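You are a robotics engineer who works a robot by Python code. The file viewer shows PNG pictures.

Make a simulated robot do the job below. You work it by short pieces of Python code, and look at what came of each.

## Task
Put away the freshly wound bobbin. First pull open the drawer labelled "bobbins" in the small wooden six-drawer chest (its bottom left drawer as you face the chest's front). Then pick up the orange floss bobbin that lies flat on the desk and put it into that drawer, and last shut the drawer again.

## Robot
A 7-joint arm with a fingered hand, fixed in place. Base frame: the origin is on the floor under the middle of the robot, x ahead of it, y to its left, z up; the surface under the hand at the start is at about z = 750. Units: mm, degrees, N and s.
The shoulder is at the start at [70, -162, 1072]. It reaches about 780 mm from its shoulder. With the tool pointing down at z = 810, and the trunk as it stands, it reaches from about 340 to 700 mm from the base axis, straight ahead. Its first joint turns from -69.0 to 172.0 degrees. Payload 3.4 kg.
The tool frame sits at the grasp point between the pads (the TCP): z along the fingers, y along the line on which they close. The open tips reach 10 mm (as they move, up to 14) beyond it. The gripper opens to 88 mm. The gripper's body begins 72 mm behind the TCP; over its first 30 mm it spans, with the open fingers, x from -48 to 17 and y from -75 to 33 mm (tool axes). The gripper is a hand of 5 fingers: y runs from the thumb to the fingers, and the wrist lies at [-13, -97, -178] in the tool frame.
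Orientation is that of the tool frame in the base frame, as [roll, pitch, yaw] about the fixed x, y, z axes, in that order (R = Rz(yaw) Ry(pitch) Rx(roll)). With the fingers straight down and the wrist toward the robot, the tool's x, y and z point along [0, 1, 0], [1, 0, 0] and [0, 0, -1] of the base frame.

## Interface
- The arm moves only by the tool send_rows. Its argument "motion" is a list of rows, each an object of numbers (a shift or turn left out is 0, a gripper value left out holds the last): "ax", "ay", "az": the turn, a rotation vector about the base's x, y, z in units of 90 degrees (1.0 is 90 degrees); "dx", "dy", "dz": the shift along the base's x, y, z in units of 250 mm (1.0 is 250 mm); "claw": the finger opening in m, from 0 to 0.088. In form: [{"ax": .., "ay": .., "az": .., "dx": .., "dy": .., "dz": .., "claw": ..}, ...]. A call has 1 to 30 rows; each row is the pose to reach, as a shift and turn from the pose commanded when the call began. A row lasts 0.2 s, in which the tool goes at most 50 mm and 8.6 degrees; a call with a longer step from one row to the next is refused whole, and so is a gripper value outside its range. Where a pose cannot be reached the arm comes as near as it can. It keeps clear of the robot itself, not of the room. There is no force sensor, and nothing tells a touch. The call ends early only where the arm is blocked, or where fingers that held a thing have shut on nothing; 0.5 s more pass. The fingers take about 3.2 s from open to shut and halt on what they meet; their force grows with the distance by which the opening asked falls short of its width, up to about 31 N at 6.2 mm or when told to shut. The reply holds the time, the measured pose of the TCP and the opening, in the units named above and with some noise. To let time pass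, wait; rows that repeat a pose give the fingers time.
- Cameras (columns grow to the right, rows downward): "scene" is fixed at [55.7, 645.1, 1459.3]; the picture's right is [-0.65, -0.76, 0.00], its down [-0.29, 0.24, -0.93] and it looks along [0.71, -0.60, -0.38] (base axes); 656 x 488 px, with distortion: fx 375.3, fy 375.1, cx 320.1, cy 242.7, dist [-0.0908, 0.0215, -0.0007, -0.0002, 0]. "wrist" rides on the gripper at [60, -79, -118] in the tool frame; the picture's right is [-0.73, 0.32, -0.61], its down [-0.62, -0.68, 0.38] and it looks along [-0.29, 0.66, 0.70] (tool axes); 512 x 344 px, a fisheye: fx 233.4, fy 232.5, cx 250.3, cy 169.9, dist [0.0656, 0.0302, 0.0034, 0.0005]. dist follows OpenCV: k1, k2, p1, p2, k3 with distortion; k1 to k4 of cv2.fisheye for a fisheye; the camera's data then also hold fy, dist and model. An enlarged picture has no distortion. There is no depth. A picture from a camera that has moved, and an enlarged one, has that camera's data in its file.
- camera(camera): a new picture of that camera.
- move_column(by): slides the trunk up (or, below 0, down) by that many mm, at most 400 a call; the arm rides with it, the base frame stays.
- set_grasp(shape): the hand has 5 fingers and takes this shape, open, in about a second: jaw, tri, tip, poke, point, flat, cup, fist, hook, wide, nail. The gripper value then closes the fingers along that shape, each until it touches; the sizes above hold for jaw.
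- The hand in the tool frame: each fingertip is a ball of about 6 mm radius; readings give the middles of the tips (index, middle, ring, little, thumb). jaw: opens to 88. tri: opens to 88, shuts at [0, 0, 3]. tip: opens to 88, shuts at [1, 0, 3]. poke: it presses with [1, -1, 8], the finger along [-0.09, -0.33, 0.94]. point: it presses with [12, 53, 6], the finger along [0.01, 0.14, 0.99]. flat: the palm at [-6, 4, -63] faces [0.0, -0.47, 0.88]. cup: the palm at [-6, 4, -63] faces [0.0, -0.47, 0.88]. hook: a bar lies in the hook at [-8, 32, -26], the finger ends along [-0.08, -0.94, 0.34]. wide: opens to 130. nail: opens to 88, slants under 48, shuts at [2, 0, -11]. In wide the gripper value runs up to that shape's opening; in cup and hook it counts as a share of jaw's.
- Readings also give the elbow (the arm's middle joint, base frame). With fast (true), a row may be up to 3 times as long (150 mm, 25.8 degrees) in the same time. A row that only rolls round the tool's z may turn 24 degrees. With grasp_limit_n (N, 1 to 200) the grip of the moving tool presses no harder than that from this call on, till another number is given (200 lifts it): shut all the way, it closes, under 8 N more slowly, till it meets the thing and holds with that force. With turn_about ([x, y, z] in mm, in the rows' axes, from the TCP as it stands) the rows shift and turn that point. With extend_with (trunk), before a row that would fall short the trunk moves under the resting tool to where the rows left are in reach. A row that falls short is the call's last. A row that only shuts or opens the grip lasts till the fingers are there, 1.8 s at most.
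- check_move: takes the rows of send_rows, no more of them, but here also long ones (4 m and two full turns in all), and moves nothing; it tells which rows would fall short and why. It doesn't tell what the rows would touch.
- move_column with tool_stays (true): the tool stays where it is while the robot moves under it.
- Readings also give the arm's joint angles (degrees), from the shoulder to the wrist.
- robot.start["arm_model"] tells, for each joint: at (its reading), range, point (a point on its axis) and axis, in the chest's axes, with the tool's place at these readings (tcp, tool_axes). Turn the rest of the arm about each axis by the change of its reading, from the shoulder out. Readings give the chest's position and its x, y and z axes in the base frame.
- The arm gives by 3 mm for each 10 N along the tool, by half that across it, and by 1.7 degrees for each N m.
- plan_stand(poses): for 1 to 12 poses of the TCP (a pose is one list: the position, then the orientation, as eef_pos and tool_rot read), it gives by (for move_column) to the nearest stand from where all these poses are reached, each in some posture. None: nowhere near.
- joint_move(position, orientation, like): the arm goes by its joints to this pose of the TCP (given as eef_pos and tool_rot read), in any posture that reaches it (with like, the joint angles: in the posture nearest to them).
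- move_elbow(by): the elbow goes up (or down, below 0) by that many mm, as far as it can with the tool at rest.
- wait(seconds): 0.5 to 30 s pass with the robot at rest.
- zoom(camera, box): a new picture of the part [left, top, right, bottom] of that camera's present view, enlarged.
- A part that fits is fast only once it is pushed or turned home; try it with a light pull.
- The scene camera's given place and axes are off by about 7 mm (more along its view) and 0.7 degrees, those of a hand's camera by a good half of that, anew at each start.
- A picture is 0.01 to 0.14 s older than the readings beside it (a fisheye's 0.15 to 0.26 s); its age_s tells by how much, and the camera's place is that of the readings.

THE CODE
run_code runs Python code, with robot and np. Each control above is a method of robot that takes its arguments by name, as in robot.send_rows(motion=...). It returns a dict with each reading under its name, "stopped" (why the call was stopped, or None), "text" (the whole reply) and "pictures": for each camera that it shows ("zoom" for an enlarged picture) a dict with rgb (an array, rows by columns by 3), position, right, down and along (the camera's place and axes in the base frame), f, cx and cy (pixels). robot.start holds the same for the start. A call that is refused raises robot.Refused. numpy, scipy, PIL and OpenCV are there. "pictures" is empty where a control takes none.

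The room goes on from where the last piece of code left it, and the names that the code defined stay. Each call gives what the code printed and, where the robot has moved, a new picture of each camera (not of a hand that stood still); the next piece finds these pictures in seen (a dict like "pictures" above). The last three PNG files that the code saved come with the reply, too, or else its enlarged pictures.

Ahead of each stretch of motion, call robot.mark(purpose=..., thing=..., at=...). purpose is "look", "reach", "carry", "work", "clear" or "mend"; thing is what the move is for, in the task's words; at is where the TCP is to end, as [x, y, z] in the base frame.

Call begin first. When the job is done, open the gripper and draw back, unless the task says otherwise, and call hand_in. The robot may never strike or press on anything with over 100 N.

Request:
begin()

```text
The code runs in /workdir/runs/start0.
time: 0.0
eef_pos: [329.3, -317.7, 1104.0]
tool_rot: [179.9, -0.1, 89.9]
opening: 87.5
shape: jaw
fingertips: [[5.1, 49.4, 2.4], [-9.0, 50.8, 2.8], [-22.6, 50.3, -0.2], [-36.6, 48.8, -15.5], [-0.1, -49.8, 0.6]]
joint angles: [37.5, 118.2, -4.1, 126.0, -68.4, 71.3, -148.7]
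elbow: [6.0, -433.3, 1204.8]
trunk travel left (down, up): [-559.0, 381.0]
chest position: [-0.0, -2.8, 1072.0]
chest axes: [[1.0, -0.0002, 0.0004], [0.0002, 1.0, 0.0022], [-0.0004, -0.0022, 1.0]]
at 0 s; pictures: scene, wrist
```

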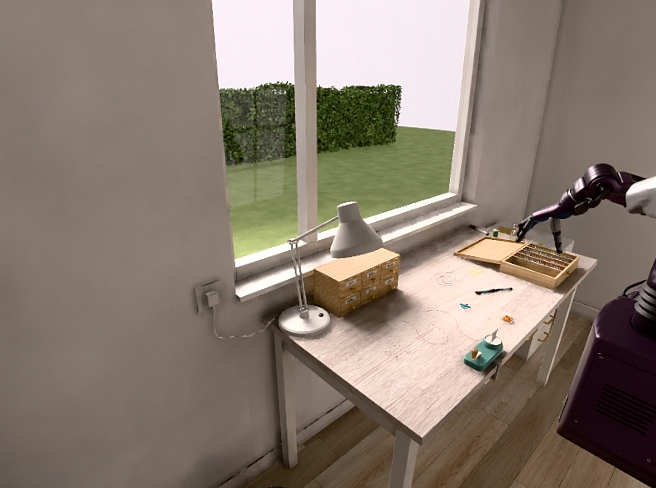

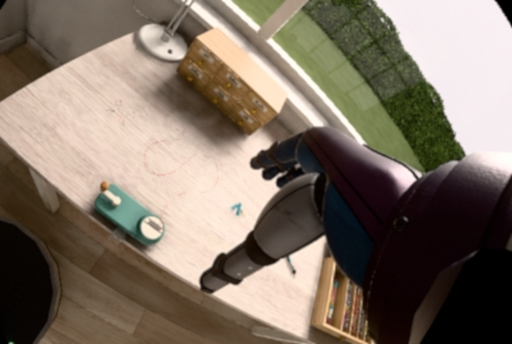

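```python
print(robot.start.keys())
print(robot.start['text'])
print(robot.start['arm_model'])
for k,v in robot.start['pictures'].items():
    print(k,{a:b for a,b in v.items() if a!='rgb'})
z1=robot.zoom(camera='scene',box=[300,235,410,325])
z2=robot.zoom(camera='scene',box=[440,270,550,380])
z3=robot.zoom(camera='wrist',box=[170,20,300,140])
for z in (z1,z2,z3):
    print(z['text'])
    print({a:(b if a!='rgb' else b.shape) for a,b in z['pictures']['zoom'].items()})
```

```text
dict_keys(['stopped', 'text', 'time', 'eef_pos', 'tool_rot', 'opening', 'shape', 'fingertips', 'joint angles', 'elbow', 'trunk travel left (down, up)', 'chest position', 'chest axes', 'pictures', 'arm_model'])
time: 0.0
eef_pos: [329.3, -317.7, 1104.0]
tool_rot: [179.9, -0.1, 89.9]
opening: 87.5
shape: jaw
fingertips: [[5.1, 49.4, 2.4], [-9.0, 50.8, 2.8], [-22.6, 50.3, -0.2], [-36.6, 48.8, -15.5], [-0.1, -49.8, 0.6]]
joint angles: [37.5, 118.2, -4.1, 126.0, -68.4, 71.3, -148.7]
elbow: [6.0, -433.3, 1204.8]
trunk travel left (down, up): [-559.0, 381.0]
chest position: [-0.0, -2.8, 1072.0]
chest axes: [[1.0, -0.0002, 0.0004], [0.0002, 1.0, 0.0022], [-0.0004, -0.0022, 1.0]]
{'at': [37.51, 118.17, -4.06, 126.04, -68.35, 71.29, -148.68], 'range': [[-66.0, 170.0], [-23.0, 147.0], [-147.0, 147.0], [2.0, 144.0], [-164.0, 164.0], [-81.0, 81.0], [-172.0, 172.0]], 'point': [[70.4, -92.7, 0.2], [70.4, -159.3, 0.3], [43.8, -240.9, 35.2], [5.3, -432.3, 132.6], [82.7, -412.0, 169.8], [231.8, -324.6, 210.5], [264.9, -324.8, 166.6]], 'axis': [[0.0, -1.0, 0.0022], [-0.7935, -0.0014, -0.6085], [-0.2873, -0.8807, 0.3766], [-0.479, 0.4725, 0.7398], [0.8398, 0.4921, 0.2294], [-0.4143, 0.8539, -0.3151], [0.6017, -0.0027, -0.7987]], 'slides': [False, False, False, False, False, False, False], 'tcp': [328.7, -312.6, 32.6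], 'tool_axes': [[0.001, 1.0, -0.0027], [1.0, -0.001, -0.0001], [-0.0001, -0.0027, -1.0]]}
scene {'position': array([  55.7,  645.1, 1459.3]), 'right': array([-0.6466, -0.7628,  0.    ]), 'down': array([-0.2888,  0.2448, -0.9255]), 'along': array([ 0.706 , -0.5985, -0.3786]), 'f': 375.3, 'cx': 320.1, 'cy': 242.7, 'fy': 375.1, 'dist': array([-0.0908,  0.0215, -0.0007, -0.0002,  0.    ]), 'model': 'radial', 'age_s': 0.029}
wrist {'position': array([ 248.3, -257.8, 1221.7]), 'right': array([ 0.321 , -0.7284,  0.6053]), 'down': array([-0.6814, -0.6215, -0.3867]), 'along': array([ 0.6578, -0.2883, -0.6959]), 'f': 233.4, 'cx': 250.3, 'cy': 169.9, 'fy': 232.5, 'dist': array([0.0656, 0.0302, 0.0034, 0.0005]), 'model': 'fisheye', 'age_s': 0.206}
5.38 times; it has an f, cx and cy of its own
{'position': array([  55.7,  645.1, 1459.3]), 'right': array([-0.6466, -0.7628,  0.    ]), 'down': array([-0.2888,  0.2448, -0.9255]), 'along': array([ 0.706 , -0.5985, -0.3786]), 'f': 2018.0, 'cx': 138.2, 'cy': 41.4, 'age_s': 0.029, 'rgb': (489, 656, 3)}
4.20 times; it has an f, cx and cy of its own
{'position': array([  55.7,  645.1, 1459.3]), 'right': array([-0.6466, -0.7628,  0.    ]), 'down': array([-0.2888,  0.2448, -0.9255]), 'along': array([ 0.706 , -0.5985, -0.3786]), 'f': 1576.0, 'cx': -432.0, 'cy': -115.9, 'age_s': 0.029, 'rgb': (489, 656, 3)}
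3.43 times; it has an f, cx and cy of its own
{'position': array([ 248.3, -257.8, 1221.7]), 'right': array([ 0.321 , -0.7284,  0.6053]), 'down': array([-0.6814, -0.6215, -0.3867]), 'along': array([ 0.6578, -0.2883, -0.6959]), 'f': 799.6, 'cx': 318.5, 'cy': 606.2, 'age_s': 0.206, 'rgb': (512, 512, 3)}
at 0 s; pictures: 002_zoom.png, 003_zoom.png, 004_zoom.png
```

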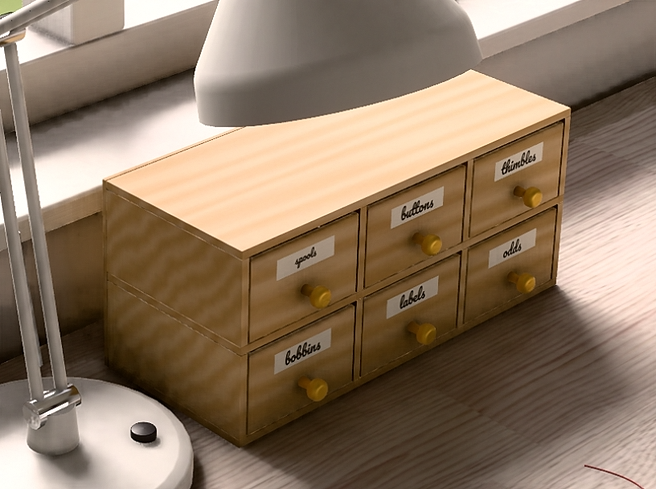

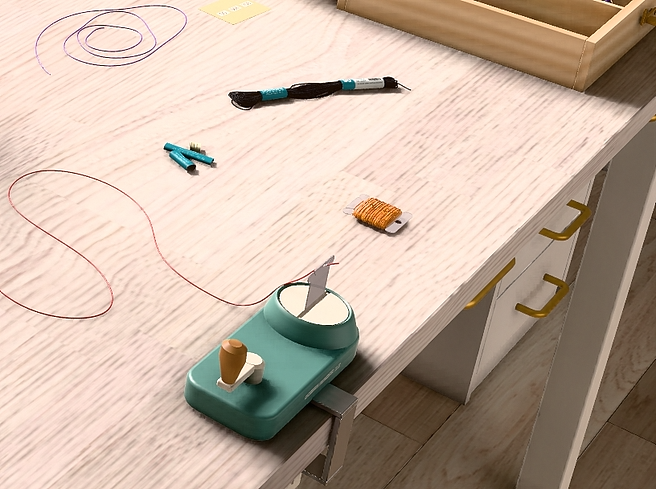

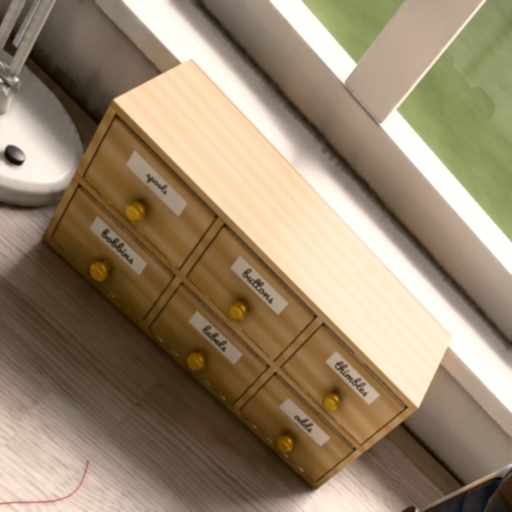

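```python
import cv2
from PIL import Image
from scipy.spatial.transform import Rotation as Rot
np.set_printoptions(precision=2,suppress=True,linewidth=150)
def ray(p,u,v):
    f=p['f'];fy=p.get('fy',f)
    K=np.array([[f,0,p['cx']],[0,fy,p['cy']],[0,0,1.]])
    pt=np.array([[[u,v]]],float)
    if p.get('model')=='fisheye': x,y=cv2.fisheye.undistortPoints(pt,K,np.array(p['dist'],float))[0,0]
    elif 'dist' in p: x,y=cv2.undistortPoints(pt,K,np.array(p['dist'],float))[0,0]
    else: x,y=(u-p['cx'])/f,(v-p['cy'])/f
    d=x*np.array(p['right'])+y*np.array(p['down'])+np.array(p['along'])
    return np.array(p['position'],float),d/np.linalg.norm(d)
def proj(p,P):
    P=np.atleast_2d(np.array(P,float))-np.array(p['position'])
    C=np.stack([P@p['right'],P@p['down'],P@p['along']],1)
    f=p['f'];fy=p.get('fy',f)
    K=np.array([[f,0,p['cx']],[0,fy,p['cy']],[0,0,1.]])
    if p.get('model')=='fisheye': return cv2.fisheye.projectPoints(C[None],np.zeros(3),np.zeros(3),K,np.array(p['dist'],float))[0][0]
    return cv2.projectPoints(C,np.zeros(3),np.zeros(3),K,np.array(p.get('dist',np.zeros(5)),float))[0][:,0]
def tri(*rs):
    A=np.zeros((3,3));b=np.zeros(3)
    for o,d in rs:
        M=np.eye(3)-np.outer(d,d);A+=M;b+=M@o
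    P=np.linalg.solve(A,b)
    return P,[round(float(np.linalg.norm(np.cross(P-o,d))),1) for o,d in rs]
def onz(r,z):
    o,d=r;return o+d*(z-o[2])/d[2]
S1=z1['pictures']['zoom'];S2=z2['pictures']['zoom'];W1=z3['pictures']['zoom']
pairs={'k_bobbins':((318,390),(98,271)),'k_spools':((321,297),(134,212)),'k_labels':((427,334),(195,362)),'k_buttons':((432,245),(237,311)),'k_odds':((527,283),(285,444)),'k_thim':((533,198),(331,402)),
'TFL':((243,252),(113,101)),'TFR':((571,108),(418,406)),'TBL':((104,181),(192,60)),'TBR':((472,70),(451,336)),'BFL':((243,446),(43,238)),'BFR':((556,285),(315,488))}
for k,(a,b) in pairs.items():
    print(k,*tri(ray(S1,*a),ray(W1,*b)))
print(onz(ray(S1,243,446),750),onz(ray(W1,43,238),750),onz(ray(S1,556,285),750),onz(ray(W1,315,488),750))
print('bobbin',onz(ray(S2,378,213),755))
z4=robot.zoom(camera='scene',box=[488,304,528,334])
z5=robot.zoom(camera='scene',box=[330,280,375,320])
z6=robot.zoom(camera='scene',box=[270,190,420,345])
for z in (z4,z5,z6):print(z['text'])
```

```text
k_bobbins [ 809.43 -145.5   771.29] [7.4, 7.4]
k_spools [ 810.36 -145.48  836.9 ] [7.7, 7.7]
k_labels [ 810.59 -248.66  770.48] [8.6, 8.6]
k_buttons [ 811.95 -248.59  836.33] [8.2, 8.2]
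k_odds [ 811.84 -352.14  770.49] [9.0, 9.0]
k_thim [ 814.29 -352.98  834.83] [8.7, 8.7]
TFL [825.68 -92.12 881.16] [6.9, 6.9]
TFR [ 830.71 -407.38  880.34] [8.6, 8.6]
TBL [958.16 -92.71 879.17] [6.0, 6.0]
TBR [ 917.09 -399.21  891.75] [0.4, 0.4]
BFL [822.16 -93.52 746.43] [6.8, 6.8]
BFR [ 825.77 -404.13  744.32] [9.0, 9.0]
[828.31 -95.47 750.  ] [807.4 -96.2 750. ] [ 832.91 -406.4   750.  ] [ 805.12 -399.92  750.  ]
bobbin [ 441.76 -512.17  755.  ]
14.18 times; it has an f, cx and cy of its own
12.08 times; it has an f, cx and cy of its own
3.11 times; it has an f, cx and cy of its own
at 0 s; pictures: 005_zoom.png, 006_zoom.png, 007_zoom.png
```

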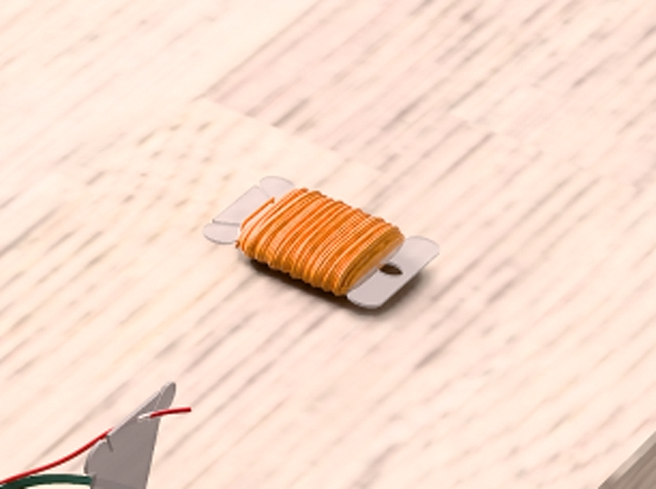

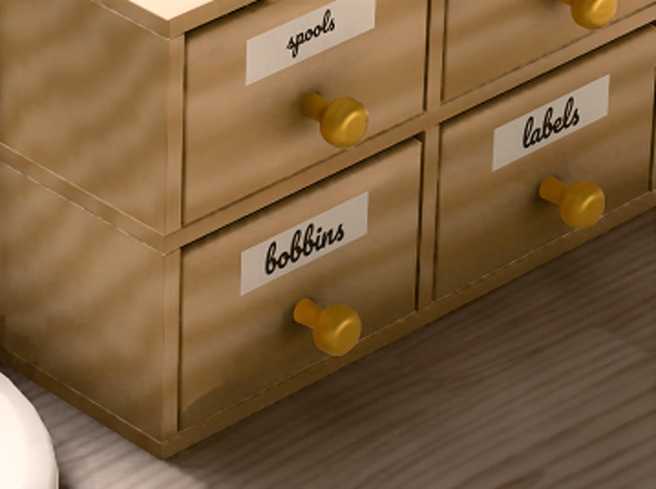

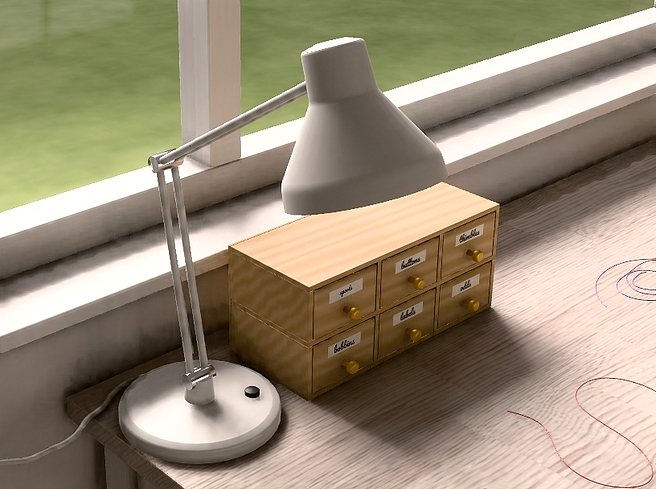

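```python
z7=robot.zoom(camera='scene',box=[500,150,656,270])
z8=robot.zoom(camera='wrist',box=[170,110,370,310])
z9=robot.zoom(camera='wrist',box=[60,0,240,130])
for z in (z7,z8,z9):print(z['text'])
```

```text
3.70 times; it has an f, cx and cy of its own
2.19 times; it has an f, cx and cy of its own
1.98 times; it has an f, cx and cy of its own
at 0 s; pictures: 008_zoom.png, 009_zoom.png, 010_zoom.png
```

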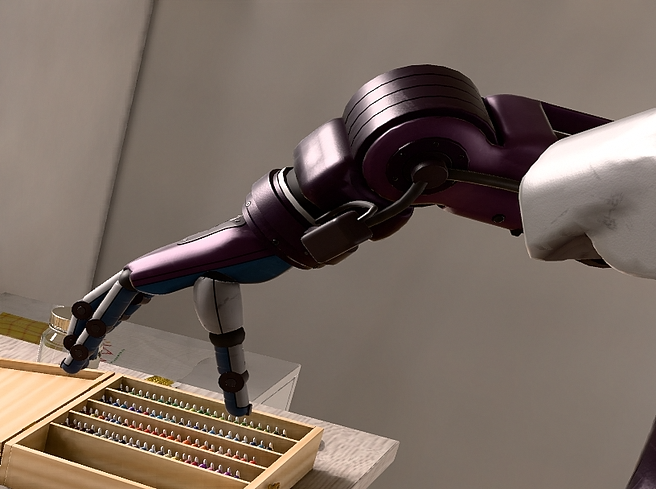

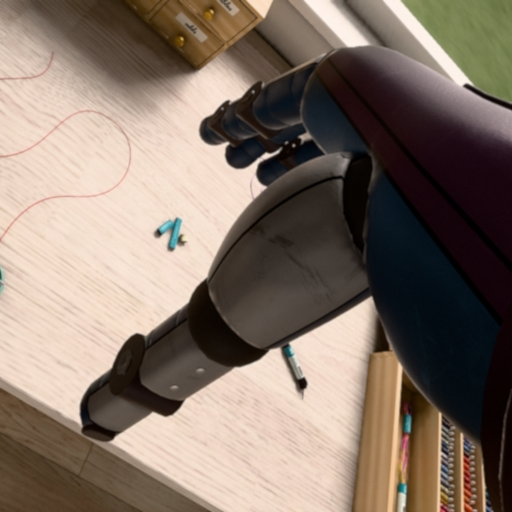

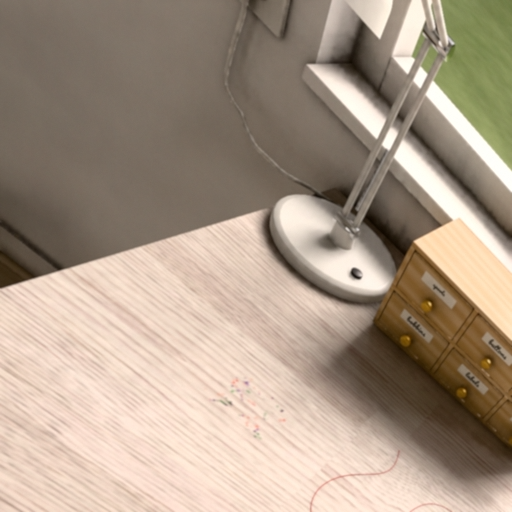

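```python
def Rof(r): return Rot.from_euler('xyz',r['tool_rot'],degrees=True).as_matrix()
def tips(r): return np.array(r['eef_pos'])+np.array(r['fingertips'])@Rof(r).T
def overlay(p,Ps,name,rad=None,scale=1):
    im=p['rgb'].copy()
    if scale!=1: im=cv2.resize(im,None,fx=scale,fy=scale,interpolation=cv2.INTER_CUBIC)
    for P,(u,v) in zip(np.atleast_2d(Ps),proj(p,Ps)):
        c=(int(round((u+.5)*scale-.5)),int(round((v+.5)*scale-.5)))
        cv2.drawMarker(im,c,(0,255,0),cv2.MARKER_CROSS,7,1)
        if rad:
            cv2.circle(im,c,int(scale*rad*p['f']/((P-p['position'])@p['along'])),(255,0,0),1)
    Image.fromarray(im).save(name)
S7=z7['pictures']['zoom'];W8=z8['pictures']['zoom'];W9=z9['pictures']['zoom'];S6=z6['pictures']['zoom'];S4=z4['pictures']['zoom'];S5=z5['pictures']['zoom']
T=tips(robot.start)
za=robot.zoom(camera='scene',box=[505,205,575,260])['pictures']['zoom']
overlay(za,T,'a.png',6);overlay(W8,T,'b.png',6)
print(proj(za,T),proj(W8,T))
print('button',tri(ray(S6,252,390),ray(W9,357,272)))
print('basejoint',tri(ray(S6,201,376),ray(W9,349,221)))
print('elbow',tri(ray(S6,165,161),ray(W9,438,41)))
zb=robot.zoom(camera='wrist',box=[150,0,400,80])['pictures']['zoom']
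Image.fromarray(zb['rgb']).save('c.png')
for uv in [(282,203),(444,165),(360,195),(333,42),(305,88)]:
    o,d=ray(S6,*uv)
    print(uv,[ (o+d*(x-o[0])/d[0]).round() for x in (650,700,750,800,850,900)])
```

```text
[[171.1  344.97]
 [186.44 333.17]
 [209.9  313.26]
 [246.23 255.9 ]
 [560.13 441.27]] [[225.68 121.67]
 [253.03 143.74]
 [283.33 164.15]
 [339.31 175.66]
 [123.79 407.12]]
button (array([851.97, -37.1 , 767.91]), [6.5, 6.5])
basejoint (array([880.87,   9.97, 794.95]), [2.4, 2.4])
elbow (array([ 931.74,   11.43, 1016.78]), [5.9, 5.9])
(282, 203) [array([ 650.,  109., 1102.]), array([ 700.,   64., 1071.]), array([ 750.,   19., 1041.]), array([ 800.,  -26., 1011.]), array([850., -72., 981.]), array([ 900., -117.,  951.])]
(444, 165) [array([ 650.,  -76., 1083.]), array([ 700., -137., 1052.]), array([ 750., -197., 1020.]), array([ 800., -258.,  989.]), array([ 850., -319.,  957.]), array([ 900., -379.,  925.])]
(360, 195) [array([ 650.,   25., 1084.]), array([ 700.,  -27., 1053.]), array([ 750.,  -79., 1021.]), array([ 800., -131.,  990.]), array([ 850., -183.,  958.]), array([ 900., -236.,  927.])]
(333, 42) [array([ 650.,   60., 1217.]), array([ 700.,   11., 1197.]), array([ 750.,  -38., 1177.]), array([ 800.,  -87., 1156.]), array([ 850., -137., 1136.]), array([ 900., -186., 1116.])]
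(305, 88) [array([ 650.,   88., 1188.]), array([ 700.,   41., 1165.]), array([ 750.,   -6., 1142.]), array([ 800.,  -53., 1119.]), array([ 850., -100., 1096.]), array([ 900., -147., 1073.])]
at 0 s; pictures: a.png, b.png, c.png
```

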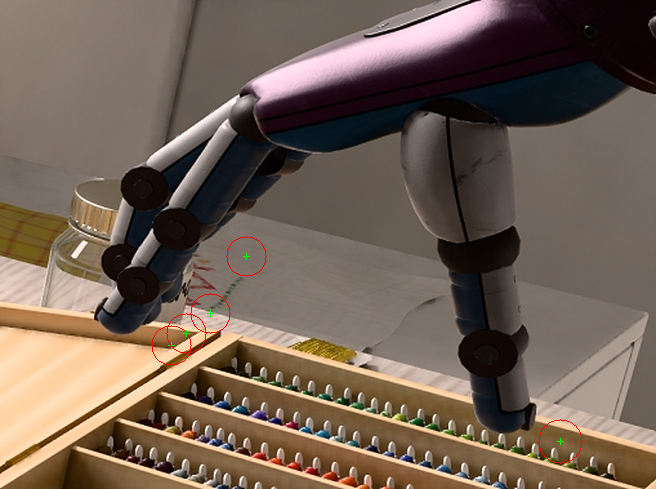

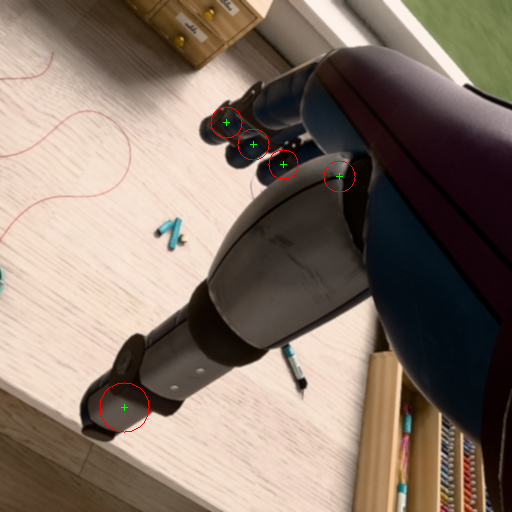

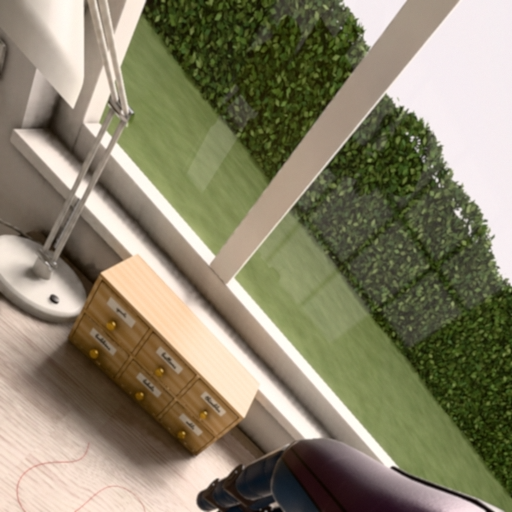

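```python
zc=robot.zoom(camera='wrist',box=[60,0,330,12])['pictures']['zoom']
zd=robot.zoom(camera='wrist',box=[85,165,180,255])['pictures']['zoom']
ze=robot.zoom(camera='wrist',box=[215,140,305,230])['pictures']['zoom']
```

```text
at 0 s; pictures: 013_zoom.png, 014_zoom.png, 015_zoom.png
```

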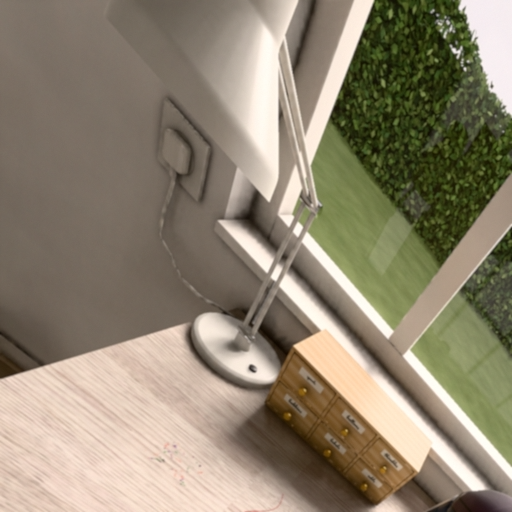

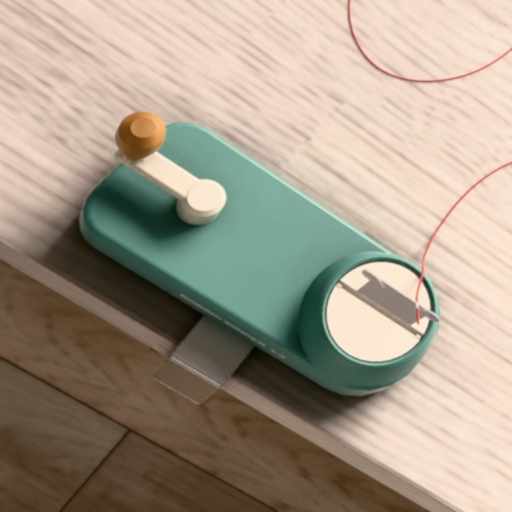

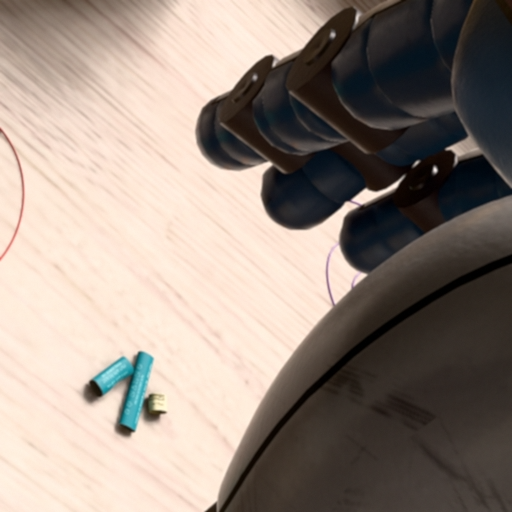

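```python
from scipy.optimize import least_squares
def iswrist(p): return np.linalg.norm(np.array(p['position'])-[55.7,645.1,1459.3])>1
def corr(p,x=None):
    x=CAL if x is None else x
    c=x[6:12] if iswrist(p) else x[:6]
    R=np.stack([p['right'],p['down'],p['along']],1)
    q=dict(p);q['position']=np.array(p['position'])+R@c[:3]
    R2=R@Rot.from_rotvec(np.radians(c[3:6])).as_matrix()
    q['right'],q['down'],q['along']=R2.T
    return q
obs={k:[(S1,a),(W1,b)] for k,(a,b) in pairs.items() if k!='TBR'}
obs['button']=[(S1,(143,430)),(W1,(15,154))]
obs['thread_end']=[(S1,(584,465)),(W1,(87,461))]
obs['crank']=[(S2,(234,344)),(zd,(143,127))]
obs['thread2']=[(S2,(339,264)),(zd,(418,322))]
obs['tube_a']=[(S2,(166,146)),(ze,(145,354))]
obs['tube_b']=[(S2,(213,161)),(ze,(127,428))]
obs['tube_c']=[(S2,(191,167)),(ze,(95,388))]
obs['clampa']=[(S2,(357,398)),(zd,(220,388))]
known=[(za,(119,315),T[0]),(za,(500,409),T[4]),(ze,(233,133),T[0]),(ze,(298,193),T[1]),(ze,(376,237),T[2]),(W8,(106,411),T[4])]
desk=['BFL','BFR','thread_end']
def bundle(obs,known,desk,verbose=True,extra=None):
    names=list(obs)
    P0=[tri(*[ray(p,*uv) for p,uv in obs[k]])[0] for k in names]
    x0=np.r_[np.zeros(12),750,np.ravel(P0)]
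    def res(x):
        r=[x[:3]/[5,5,8],x[3:6]/0.5,x[6:9]/3,x[9:12]/0.3,[(x[12]-750)/5]]
        P=x[13:].reshape(-1,3)
        for k,Pk in zip(names,P):
            for p,uv in obs[k]:
                r.append((proj(corr(p,x),Pk)[0]-uv)/max(1.2,p['f']*0.0008))
            if k in desk: r.append([(Pk[2]-x[12])/0.5])
        for p,uv,Pk in known:
            d=np.linalg.norm(Pk-p['position'])
            r.append((proj(corr(p,x),Pk)[0]-uv)/(p['f']*1.2/d))
        D=dict(zip(names,P))
        if extra: r.append(extra(D))
        return np.concatenate(r)
    s=least_squares(res,x0)
    D=dict(zip(names,s.x[13:].reshape(-1,3)))
    sd=np.sqrt(np.diag(np.linalg.inv(s.jac.T@s.jac)))
    if verbose:
        print('cost',s.cost,len(s.fun)-len(s.x));print(s.x[:13]);print(sd[:13])
        for i,k in enumerate(names):print(k,D[k],sd[13+3*i:16+3*i])
    return s.x[:13],D
def extra(D):
    return [(D['TFL'][2]-D['TFR'][2])/.7,(D['TFL'][2]-D['TBL'][2])/.7,*((D['TFL']-D['BFL'])[:2]/.7),*((D['TFR']-D['BFR'])[:2]/.7)]
CAL,D=bundle(obs,known,desk,extra=extra)
print('lamp',tri(ray(corr(S6),363,185),ray(corr(zc),195,115)))
for uv in [(270,200),(105,15)]:
    o,d=ray(corr(zc),*uv);print([ (o+d*(x-o[0])/d[0]).round() for x in (600,650,700,750,800)])
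```

```text
cost 11.404833785233993 40
[  3.74  -0.65  -3.44  -0.19   0.44   0.65   4.25  -2.7   -4.47   0.07   0.03  -0.11 751.8 ]
[4.01 3.11 5.32 0.17 0.21 0.17 0.87 0.92 1.32 0.2  0.22 0.18 2.98]
k_bobbins [ 798.53 -146.03  777.75] [3.87 2.49 3.07]
k_spools [ 798.25 -146.16  843.57] [3.68 2.39 2.67]
k_labels [ 798.39 -248.02  777.28] [3.99 2.55 3.16]
k_buttons [ 798.13 -247.72  843.6 ] [3.8  2.41 2.73]
k_odds [ 798.03 -349.83  777.91] [4.22 2.87 3.33]
k_thim [ 798.44 -349.92  842.94] [4.04 2.7  2.87]
TFL [812.81 -93.87 888.16] [3.69 2.46 2.41]
TFR [ 812.05 -402.02  888.62] [3.97 2.83 2.42]
TBL [941.72 -94.21 887.81] [4.64 2.82 2.52]
BFL [812.73 -94.21 751.94] [3.74 2.51 3.01]
BFR [ 812.02 -401.76  751.73] [3.98 2.87 3.03]
button [841.64 -38.71 773.61] [4.17 2.76 3.18]
thread_end [ 659.59 -236.43  751.73] [2.89 2.17 2.98]
crank [ 388.6  -195.29  813.44] [1.46 1.43 2.21]
thread2 [ 382.02 -322.39  816.45] [1.4  1.47 2.36]
tube_a [ 582.67 -469.98  753.95] [2.97 2.95 3.47]
tube_b [ 544.48 -477.01  754.01] [2.71 2.93 3.46]
tube_c [ 550.85 -454.03  754.56] [2.68 2.73 3.36]
clampa [ 338.22 -280.03  754.54] [1.46 1.52 2.63]
lamp (array([ 644.1 ,   11.3 , 1084.24]), [2.7, 2.7])
[array([ 600.,  -88., 1098.]), array([ 650.,  -64., 1079.]), array([ 700.,  -40., 1061.]), array([ 750.,  -16., 1042.]), array([ 800.,    9., 1024.])]
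[array([ 600.,   54., 1097.]), array([ 650.,   99., 1078.]), array([ 700.,  143., 1059.]), array([ 750.,  187., 1041.]), array([ 800.,  232., 1022.])]
at 0 s; pictures: none, as the robot has not moved
```

```python
c4=corr(S4)
for n,uv,z in [('c1',(199,236),757),('c2',(276,172),757),('c3',(446,243),757),('c4',(372,313),757),('top',(322,228),762),('hole',(390,270),757)]:
    print(n,onz(ray(c4,*uv),z))
AM=robot.start['arm_model']
def fk(q,chest=(0,-2.8,1072.)):
    R=np.eye(3);t=np.zeros(3);pts=[]
    for i in range(7):
        p=np.array(AM['point'][i]);a=np.array(AM['axis'][i]);a=a/np.linalg.norm(a)
        pts.append(R@p+t+chest)
        Ri=Rot.from_rotvec(a*np.radians(q[i]-AM['at'][i])).as_matrix()
        t=t+R@(p-Ri@p);R=R@Ri
    return R@np.array(AM['tcp'])+t+chest,R@np.array(AM['tool_axes']).T,np.array(pts)
for e in (2,10,20,30,40,50):
    q=list(AM['at']);q[3]=e
    pts=fk(q)[2];print(e,np.linalg.norm(pts[5]-pts[1]))
def Rknob(th,yaw,roll):
    t=np.radians(th)
    R=np.array([[np.sin(t),0,np.cos(t)],[0,-1,0],[np.cos(t),0,-np.sin(t)]]).T
    return Rot.from_euler('x',-roll,degrees=True).as_matrix()@Rot.from_euler('z',yaw,degrees=True).as_matrix()@R
def eul(R): return Rot.from_matrix(R).as_euler('xyz',degrees=True)
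for th in (30,35,40,45):
  for yaw in (5,15,25):
    for roll in (0,15):
        R=Rknob(th,yaw,roll);P=np.array([800,-146,778.])
        w=P+R@[-13,-97,-178]
        r=robot.plan_stand(poses=[list(P)+list(eul(R)),list(P-[85,0,0])+list(eul(R))])
        print(th,yaw,roll,w.round(),r['text'][:150].replace('\n',' '))
```

```text
c1 [ 440.69 -478.8   757.  ]
c2 [ 440.72 -518.02  757.  ]
c3 [ 402.21 -517.99  757.  ]
c4 [ 401.45 -477.78  757.  ]
top [ 420.89 -494.82  762.  ]
hole [ 406.01 -497.66  757.  ]
2 570.9413053718457
10 572.8470263093194
20 571.3319382907848
30 565.4991434536474
40 555.3939905819294
50 541.0951425335608
30 5 0 [632. -63. 856.] by: None
30 5 15 [632. -46. 832.] by: None
30 15 0 [620. -94. 856.] by: None
30 15 15 [620. -76. 840.] by: None
30 25 0 [ 613. -126.  856.] by: None
30 25 15 [ 613. -107.  848.] by: None
35 5 0 [639. -63. 869.] by: None
35 5 15 [639. -42. 845.] by: None
35 15 0 [627. -92. 869.] by: None
35 15 15 [627. -70. 852.] by: None
35 25 0 [ 620. -123.  869.] by: None
35 25 15 [ 620. -100.  860.] by: None
40 5 0 [647. -62. 882.] by: None
40 5 15 [647. -38. 857.] by: None
40 15 0 [635. -90. 882.] by: None
40 15 15 [635. -65. 864.] by: None
40 25 0 [ 628. -119.  882.] by: None
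40 25 15 [628. -93. 872.] by: None
45 5 0 [657. -61. 895.] by: None
45 5 15 [657. -34. 869.] by: None
45 15 0 [644. -87. 895.] by: None
45 15 15 [644. -59. 875.] by: None
45 25 0 [ 637. -115.  895.] by: None
45 25 15 [637. -86. 883.] by: None
at 0 s; pictures: scene, wrist
```

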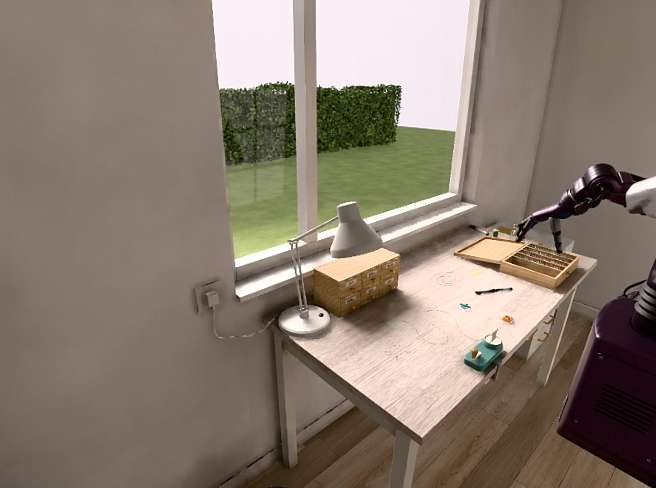

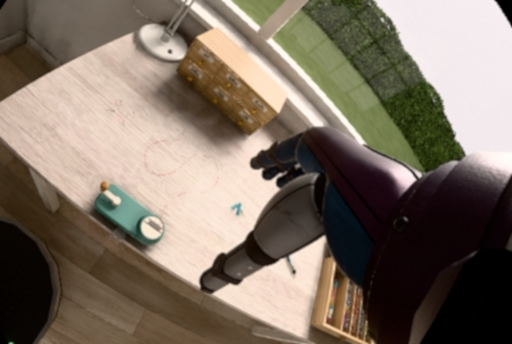

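```python
LO=np.array(AM['range'])[:,0];HI=np.array(AM['range'])[:,1]
def ik(P,R,cz,q0,wreg=0.003):
    def res(q):
        p,Rq,_=fk(q,(0,-2.8,cz))
        return np.r_[p-P,np.degrees(Rot.from_matrix(Rq@R.T).as_rotvec())*3,wreg*(q-q0)]
    s=least_squares(res,np.clip(q0,LO+1e-3,HI-1e-3),bounds=(LO,HI))
    return s.x,np.linalg.norm(s.fun[:6])
q0=np.array(AM['at'])
R=Rknob(30,15,0);P=np.array([800,-146,778.])
for cz in (1000,950,900,860):
    q,e=ik(P,R,cz,q0);print(cz,q,e,fk(q,(0,-2.8,cz))[2][3])
P0=np.array(robot.start['eef_pos']);R0=Rof(robot.start)
def row(P,R,Pc,Rc,claw=None):
    d=(np.array(P)-Pc)/250;a=np.degrees(Rot.from_matrix(R@Rc.T).as_rotvec())/90
    r=dict(dx=float(d[0]),dy=float(d[1]),dz=float(d[2]),ax=float(a[0]),ay=float(a[1]),az=float(a[2]))
    if claw is not None:r['claw']=float(claw)
    return r
for x in (800,780,750,715):
    print(x,robot.plan_stand(poses=[[x,-146,778]+list(eul(R))])['text'])
print(robot.check_move(motion=[row(P,R,P0,R0)])['text'])
```

```text
1000 [  75.37    0.8   -90.37   16.74 -164.     41.07  -24.41] 0.005640698276152994 [ 369.66 -138.06  921.87]
950 [  79.15    8.62  -85.77   34.2  -164.     52.02  -28.32] 0.0017981032146808143 [ 375.   -180.44  894.02]
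900 [  82.     10.86  -79.09   39.86 -164.     57.55  -35.  ] 0.0015367640048014686 [ 376.87 -192.91  862.69]
860 [ -66.    147.     51.17   80.1  -140.15   41.8    -9.52] 94.38073306547226 [ 325.46 -311.49  954.56]
800 by: None
780 by: -200.0
750 by: -200.0
715 by: -200.0
would fall short: row 1 (row 1: joint 1, 2 at its end (1 is at the shoulder); short by 190.0 mm and 29.0 degrees; the last pose is in reach with the trunk moved by -100.0 mm; with extend_with the robot looks for a place from which the rows are in reach)
fingertips at the last pose, as now bent (base frame): [[816.0, -191.0, 782.0], [810.0, -193.0, 769.0], [801.0, -196.0, 758.0], [781.0, -199.0, 755.0], [787.0, -96.0, 778.0]]
at 0 s; pictures: scene, wrist
```

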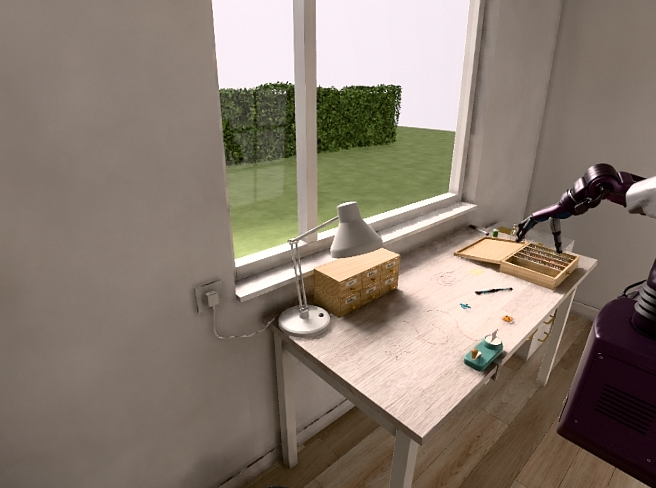

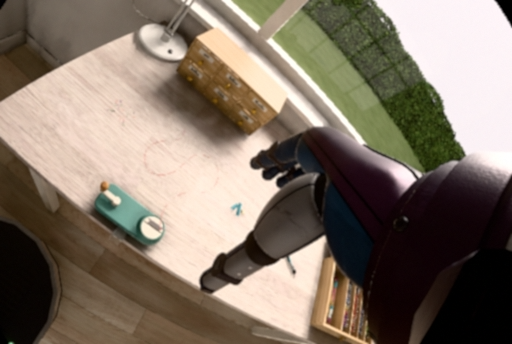

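```python
cza=corr(za)
def totool(p,uv,xt,P,R):
    o,d=ray(p,*uv);o=R.T@(o-P);d=R.T@d
    return o+d*(xt-o[0])/d[0]
for n,uv,xt in [('iMCP',(250,115),10),('iPIP',(177,228),14),('iDIP',(138,286),12),('itip',(119,315),5),('tbase',(457,115),5),('tMCP',(480,250),3),('tIP',(488,352),9),('ttip',(500,409),0),('mPIP',(144,188),-1),('mDIP',(120,260),-2)]:
    print(n,totool(cza,uv,xt,P0,R0))
rng=np.random.default_rng(0)
def sols(P,R,cz,n=40):
    out=[]
    for i in range(n):
        q,e=ik(P,R,cz,rng.uniform(LO,HI),wreg=0.001)
        if e<0.5: out.append(np.r_[q,fk(q,(0,-2.8,cz))[2][3]])
    out=np.array(out)
    return out[np.lexsort((out[:,2],out[:,5]>0))] if len(out) else out
def Rdown(az,tilt=0,side=0):
    Rb=np.array([[0,1,0],[1,0,0],[0,0,-1.]]).T
    return Rot.from_euler('z',az,degrees=True).as_matrix()@Rot.from_euler('y',-tilt,degrees=True).as_matrix()@Rot.from_euler('x',side,degrees=True).as_matrix()@Rb
np.set_printoptions(precision=0)
print(sols(np.array([800,-146,778.]),Rknob(32,15,10),960,25))
print(sols(np.array([715,-146,778.]),Rknob(32,15,10),960,25))
print(sols(np.array([421,-497,760.]),Rdown(-90),960,25))
print(sols(np.array([770,-146,785.]),Rdown(-20,18),960,25))
np.set_printoptions(precision=1)
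```

```text
iMCP [ 10.    25.67 -67.27]
iPIP [ 14.    36.51 -31.38]
iDIP [ 12.    44.05 -10.75]
itip [ 5.   49.84  2.  ]
tbase [  5.   -22.76 -78.28]
tMCP [  3.   -35.56 -42.47]
tIP [  9.   -45.05 -17.09]
ttip [  0.   -49.1    1.09]
mPIP [ -1.    52.6  -35.62]
mDIP [ -2.    55.21 -12.05]
[[  83.    2. -113.   25.   32.  -49.  153.  377. -147.  913.]
 [  71.   -0.  -47.   25.  -21.  -51.  134.  369. -141.  878.]
 [  70.   -1.  -38.   25.  -28.  -50.  132.  368. -137.  875.]
 [  70.   -2.  -36.   25.  -29.  -50.  131.  367. -136.  874.]
 [  67.   -7.   -8.   25.  -53.  -45.  125.  364. -121.  869.]
 [  72.  -18.   54.   25. -111.  -32.  122.  362.  -91.  883.]
 [  74.  -19.   65.   25. -124.  -29.  124.  363.  -87.  889.]
 [  85.  -18.  119.   25.  164.  -25.  148.  369.  -88.  917.]
 [  86.  -17.  129.   25.  151.  -26.  152.  370.  -91.  921.]
 [  79.    3.  -93.   25. -164.   51.  -32.  375. -150.  902.]
 [  79.    3.  -93.   25. -164.   51.  -32.  375. -150.  902.]
 [  72.    1.  -53.   25.  164.   51.  -44.  370. -143.  881.]
 [  68.  -12.   16.   25.  106.   40.  -59.  362. -107.  871.]
 [  68.  -13.   22.   25.  101.   39.  -60.  362. -104.  872.]
 [  70.  -15.   37.   25.   86.   35.  -60.  362.  -97.  877.]
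 [  74.  -19.   67.   25.   54.   29.  -56.  363.  -87.  890.]
 [  84.  -19.  118.   25.  -14.   25.  -33.  369.  -88.  916.]]
[[  92.   21. -118.   75.   25.  -74.  172.  368. -248.  960.]
 [  87.   23. -108.   75.   20.  -77.  166.  365. -257.  937.]
 [  86.   23. -107.   75.   19.  -77.  165.  364. -259.  933.]
 [  81.   24.  -97.   75.   13.  -79.  159.  360. -263.  910.]
 [  74.   24.  -84.   75.    6.  -80.  152.  353. -263.  881.]
 [  59.   20.  -57.   75.  -11.  -79.  134.  335. -243.  819.]
 [  49.   10.  -35.   75.  -26.  -74.  119.  317. -200.  776.]
 [  42.   -9.   -5.   75.  -45.  -61.   98.  296. -114.  753.]
 [  97.   18. -127.   75. -149.   72.   -2.  371. -236.  981.]
 [  97.   18. -127.   75. -150.   72.   -3.  371. -236.  980.]
 [  87.   23. -108.   75. -160.   77.  -14.  365. -257.  937.]
 [  84.   24. -102.   75. -164.   78.  -18.  362. -261.  922.]
 [  43.  -18.    8.   75.  128.   53.  -90.  291.  -73.  761.]
 [  44.  -23.   17.   75.  123.   48.  -95.  289.  -50.  771.]
 [  44.  -23.   17.   75.  123.   48.  -95.  289.  -50.  771.]]
[[ -39.  147.  -19.   99.   96.  -40.  124.  253. -338. 1140.]
 [ -39.  147.  -19.   99.   96.  -40.  124.  253. -338. 1140.]
 [ -39.  147.  -19.   99.   96.  -40.  124.  253. -338. 1140.]
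 [ -36.  118.    9.   99.   74.  -73.  121.  182. -431. 1067.]
 [ -40.  111.   20.   99.   68.  -81.  118.  169. -446. 1037.]
 [  62.   -3.   62.   99.  -68.  -81.    7.  351. -169.  828.]
 [  62.   -3.   62.   99.  -68.  -81.    7.  351. -169.  828.]
 [  62.   -3.   62.   99.  -68.  -81.    7.  351. -169.  828.]
 [  62.   -3.   62.   99.  -68.  -81.    7.  351. -169.  828.]
 [  62.   -3.   62.   99.  -68.  -81.    7.  351. -169.  828.]
 [  66.   -5.   67.   99.  -72.  -76.    5.  359. -159.  846.]
 [ 114.   -1.  123.   99. -123.  -20.   14.  360. -179. 1072.]
 [ 122.    5.  133.   99. -164.  -13.   48.  340. -210. 1106.]
 [ 111.   -3.  120.   99.   65.   24. -171.  364. -171. 1059.]
 [ 128.   12.  142.   99.  -36.   15.  -86.  318. -243. 1128.]]
[[  84.   10.  -81.   35.   35.  -54.   60.  378. -190.  932.]
 [  83.   10.  -78.   35.   32.  -54.   59.  378. -189.  928.]
 [  82.   10.  -74.   35.   30.  -55.   58.  378. -188.  925.]
 [  73.    3.  -34.   35.   -1.  -58.   43.  373. -164.  892.]
 [  72.    3.  -31.   35.   -3.  -58.   41.  373. -162.  890.]
 [  71.    0.  -22.   35.  -10.  -58.   38.  372. -154.  887.]
 [  70.   -4.   -7.   35.  -21.  -57.   32.  370. -139.  883.]
 [  81.  -21.   72.   35.  -83.  -37.   12.  367.  -77.  924.]
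 [  83.  -21.   77.   35.  -87.  -36.   12.  367.  -76.  929.]
 [ 100.    3. -147.   35.  -92.   36. -106.  379. -164.  990.]
 [ 100.    3. -147.   35.  -92.   36. -106.  379. -164.  990.]
 [ 100.    3. -147.   35.  -92.   36. -106.  379. -164.  990.]
 [ 100.    3. -146.   35.  -93.   36. -106.  379. -165.  989.]
 [  97.    7. -131.   35. -106.   41. -107.  380. -176.  979.]
 [  95.    8. -123.   35. -113.   43. -109.  380. -181.  972.]
 [  77.    8.  -56.   35. -164.   57. -129.  376. -180.  908.]
 [  75.  -17.   44.   35.  120.   46. -164.  366.  -91.  900.]
 [ 100.  -15.  147.   35.    2.   20. -138.  373.  -99.  988.]]
at 0 s; pictures: none, as the robot has not moved
```

```python
robot.mark(purpose='reach',thing='knob of the drawer labelled "bobbins"',at=[800,-146,778])
r=robot.set_grasp(shape='tip');print(r['text'])
r=robot.move_column(by=-100);print(r['text'])
last=r
zf=robot.zoom(camera='scene',box=[505,225,585,295])['pictures']['zoom']
zg=robot.zoom(camera='wrist',box=[190,110,370,300])['pictures']['zoom']
zh=robot.zoom(camera='scene',box=[490,170,656,320])['pictures']['zoom']
```

```text
time: 0.9
eef_pos: [329.5, -318.1, 1103.8]
tool_rot: [179.8, -0.2, 89.9]
opening: 87.8
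shape: tip
fingertips: [[0.6, 48.6, 1.7], [-7.1, -3.1, -35.2], [-20.5, -7.1, -41.9], [-30.8, -8.2, -47.8], [-0.1, -49.8, 0.6]]
joint angles: [37.7, 118.1, -4.2, 126.0, -68.4, 71.3, -148.7]
elbow: [7.5, -433.9, 1202.3]
trunk travel left (down, up): [-559.0, 381.0]
chest position: [-0.0, -2.8, 1072.0]
chest axes: [[1.0, 0.0, 0.0004], [0.0, 1.0, 0.0022], [-0.0004, -0.0022, 1.0]]
time: 2.7
eef_pos: [328.6, -317.6, 1004.4]
tool_rot: [179.8, -0.1, 89.9]
opening: 87.8
shape: tip
fingertips: [[-0.1, 49.0, 2.9], [-7.2, -2.2, -38.6], [-21.3, -5.8, -47.0], [-30.7, -6.6, -52.5], [-0.1, -49.8, 0.6]]
joint angles: [37.7, 118.2, -4.3, 126.0, -68.4, 71.2, -148.8]
elbow: [4.9, -436.8, 1104.5]
trunk travel left (down, up): [-459.0, 481.0]
chest position: [-0.8, -2.2, 972.2]
chest axes: [[1.0, 0.0, 0.0004], [0.0, 1.0, 0.0022], [-0.0004, -0.0022, 1.0]]
at 3 s; pictures: scene, wrist, 049_zoom.png, 050_zoom.png, 051_zoom.png
```

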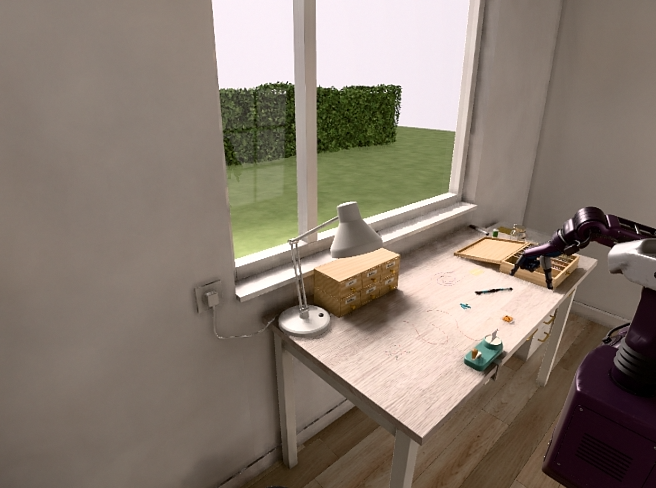

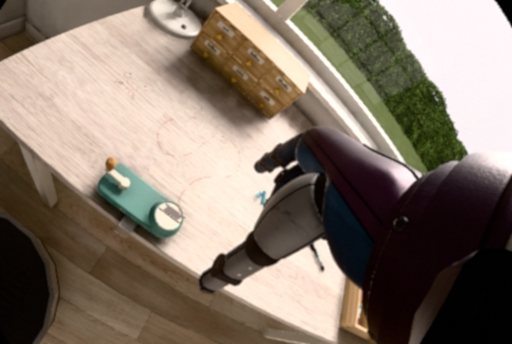

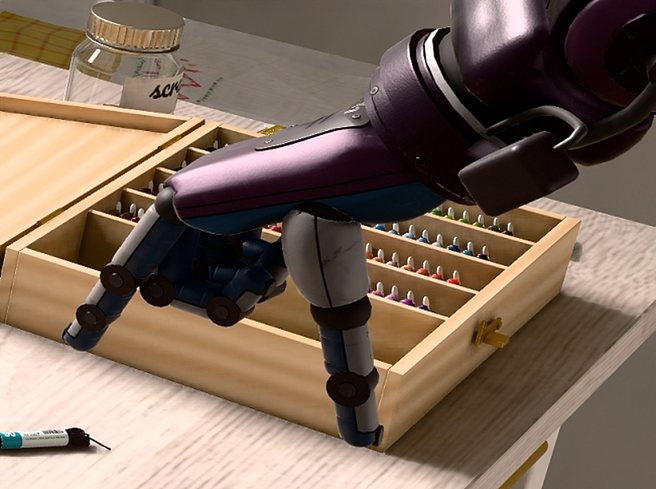

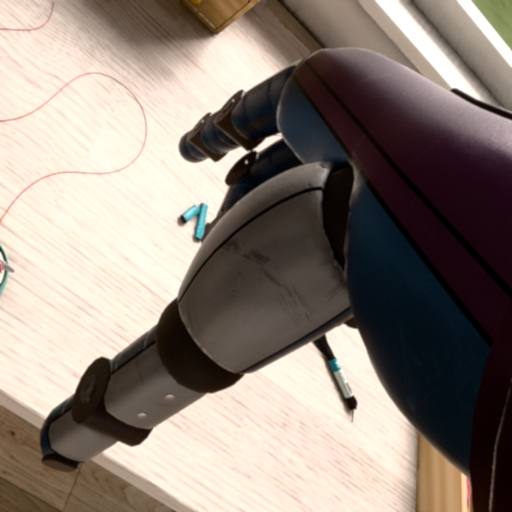

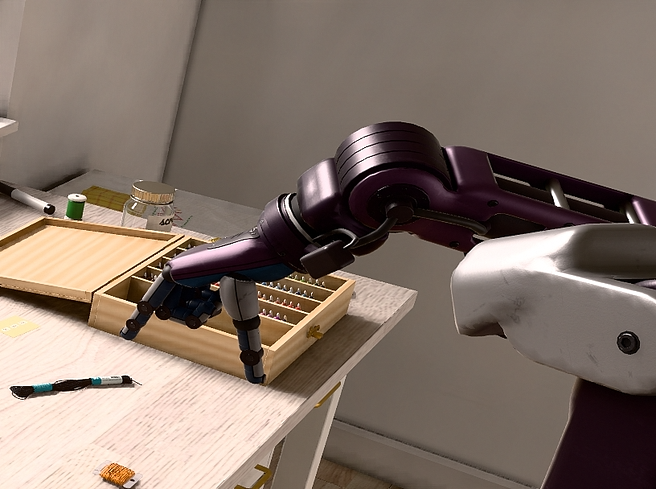

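```python
P1=np.array(last['eef_pos']);R1=Rof(last)
czf=corr(zf)
for n,uv,xt in [('iMCP',(168,203),10),('iPIP',(117,279),12),('iDIP',(90,318),9),('itip',(80,336),0),('tbase',(320,212),5),('tMCP',(342,312),3),('tIP',(348,388),9),('ttip',(359,430),0),('mPIP',(158,290),-1),('mDIP',(223,311),-1),('wristring top',(412,35),-13),('wristring bot',(462,203),-13)]:
    print(n,totool(czf,uv,xt,P1,R1))
czh=corr(zh)
for n,uv,xt in [('j6 hub',(402,208),35),('j6 top',(388,122),-45),('j6 left',(336,165),-13),('j6 right',(442,160),-13)]:
    print(n,totool(czh,uv,xt,P1,R1))
zi=robot.zoom(camera='wrist',box=[185,0,315,125])['pictures']['zoom']
zj=robot.zoom(camera='wrist',box=[92,150,192,250])['pictures']['zoom']
zk=robot.zoom(camera='scene',box=[346,300,360,311])['pictures']['zoom']
overlay(corr(zi),np.array(list(D.values())),'a.png',scale=2)
overlay(corr(zj),np.array(list(D.values())),'b.png',scale=1)
Image.fromarray(zk['rgb']).save('c.png');print(zk['f'],(D['k_bobbins']-zk['position'])@zk['along'])
```

```text
iMCP [ 10.   27.5 -67.3]
iPIP [ 12.   38.3 -32.3]
iDIP [  9.   45.7 -11.8]
itip [ 0.  50.9  1.1]
tbase [  5.  -20.7 -78.6]
tMCP [  3.  -34.9 -43.1]
tIP [  9.  -44.4 -18. ]
ttip [  0.  -49.1   0.7]
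mPIP [ -1.   27.5 -27.4]
mDIP [ -1.    4.  -27.4]
wristring top [ -13.   -29.9 -144.8]
wristring bot [-13.  -58.  -89.5]
j6 hub [  35.  -115.4 -172.1]
j6 top [ -45.   -77.8 -208.9]
j6 left [ -13.   -60.7 -178.2]
j6 right [ -13.  -120.8 -197.4]
5321.1 1255.9634175715503
at 3 s; pictures: a.png, b.png, c.png
```

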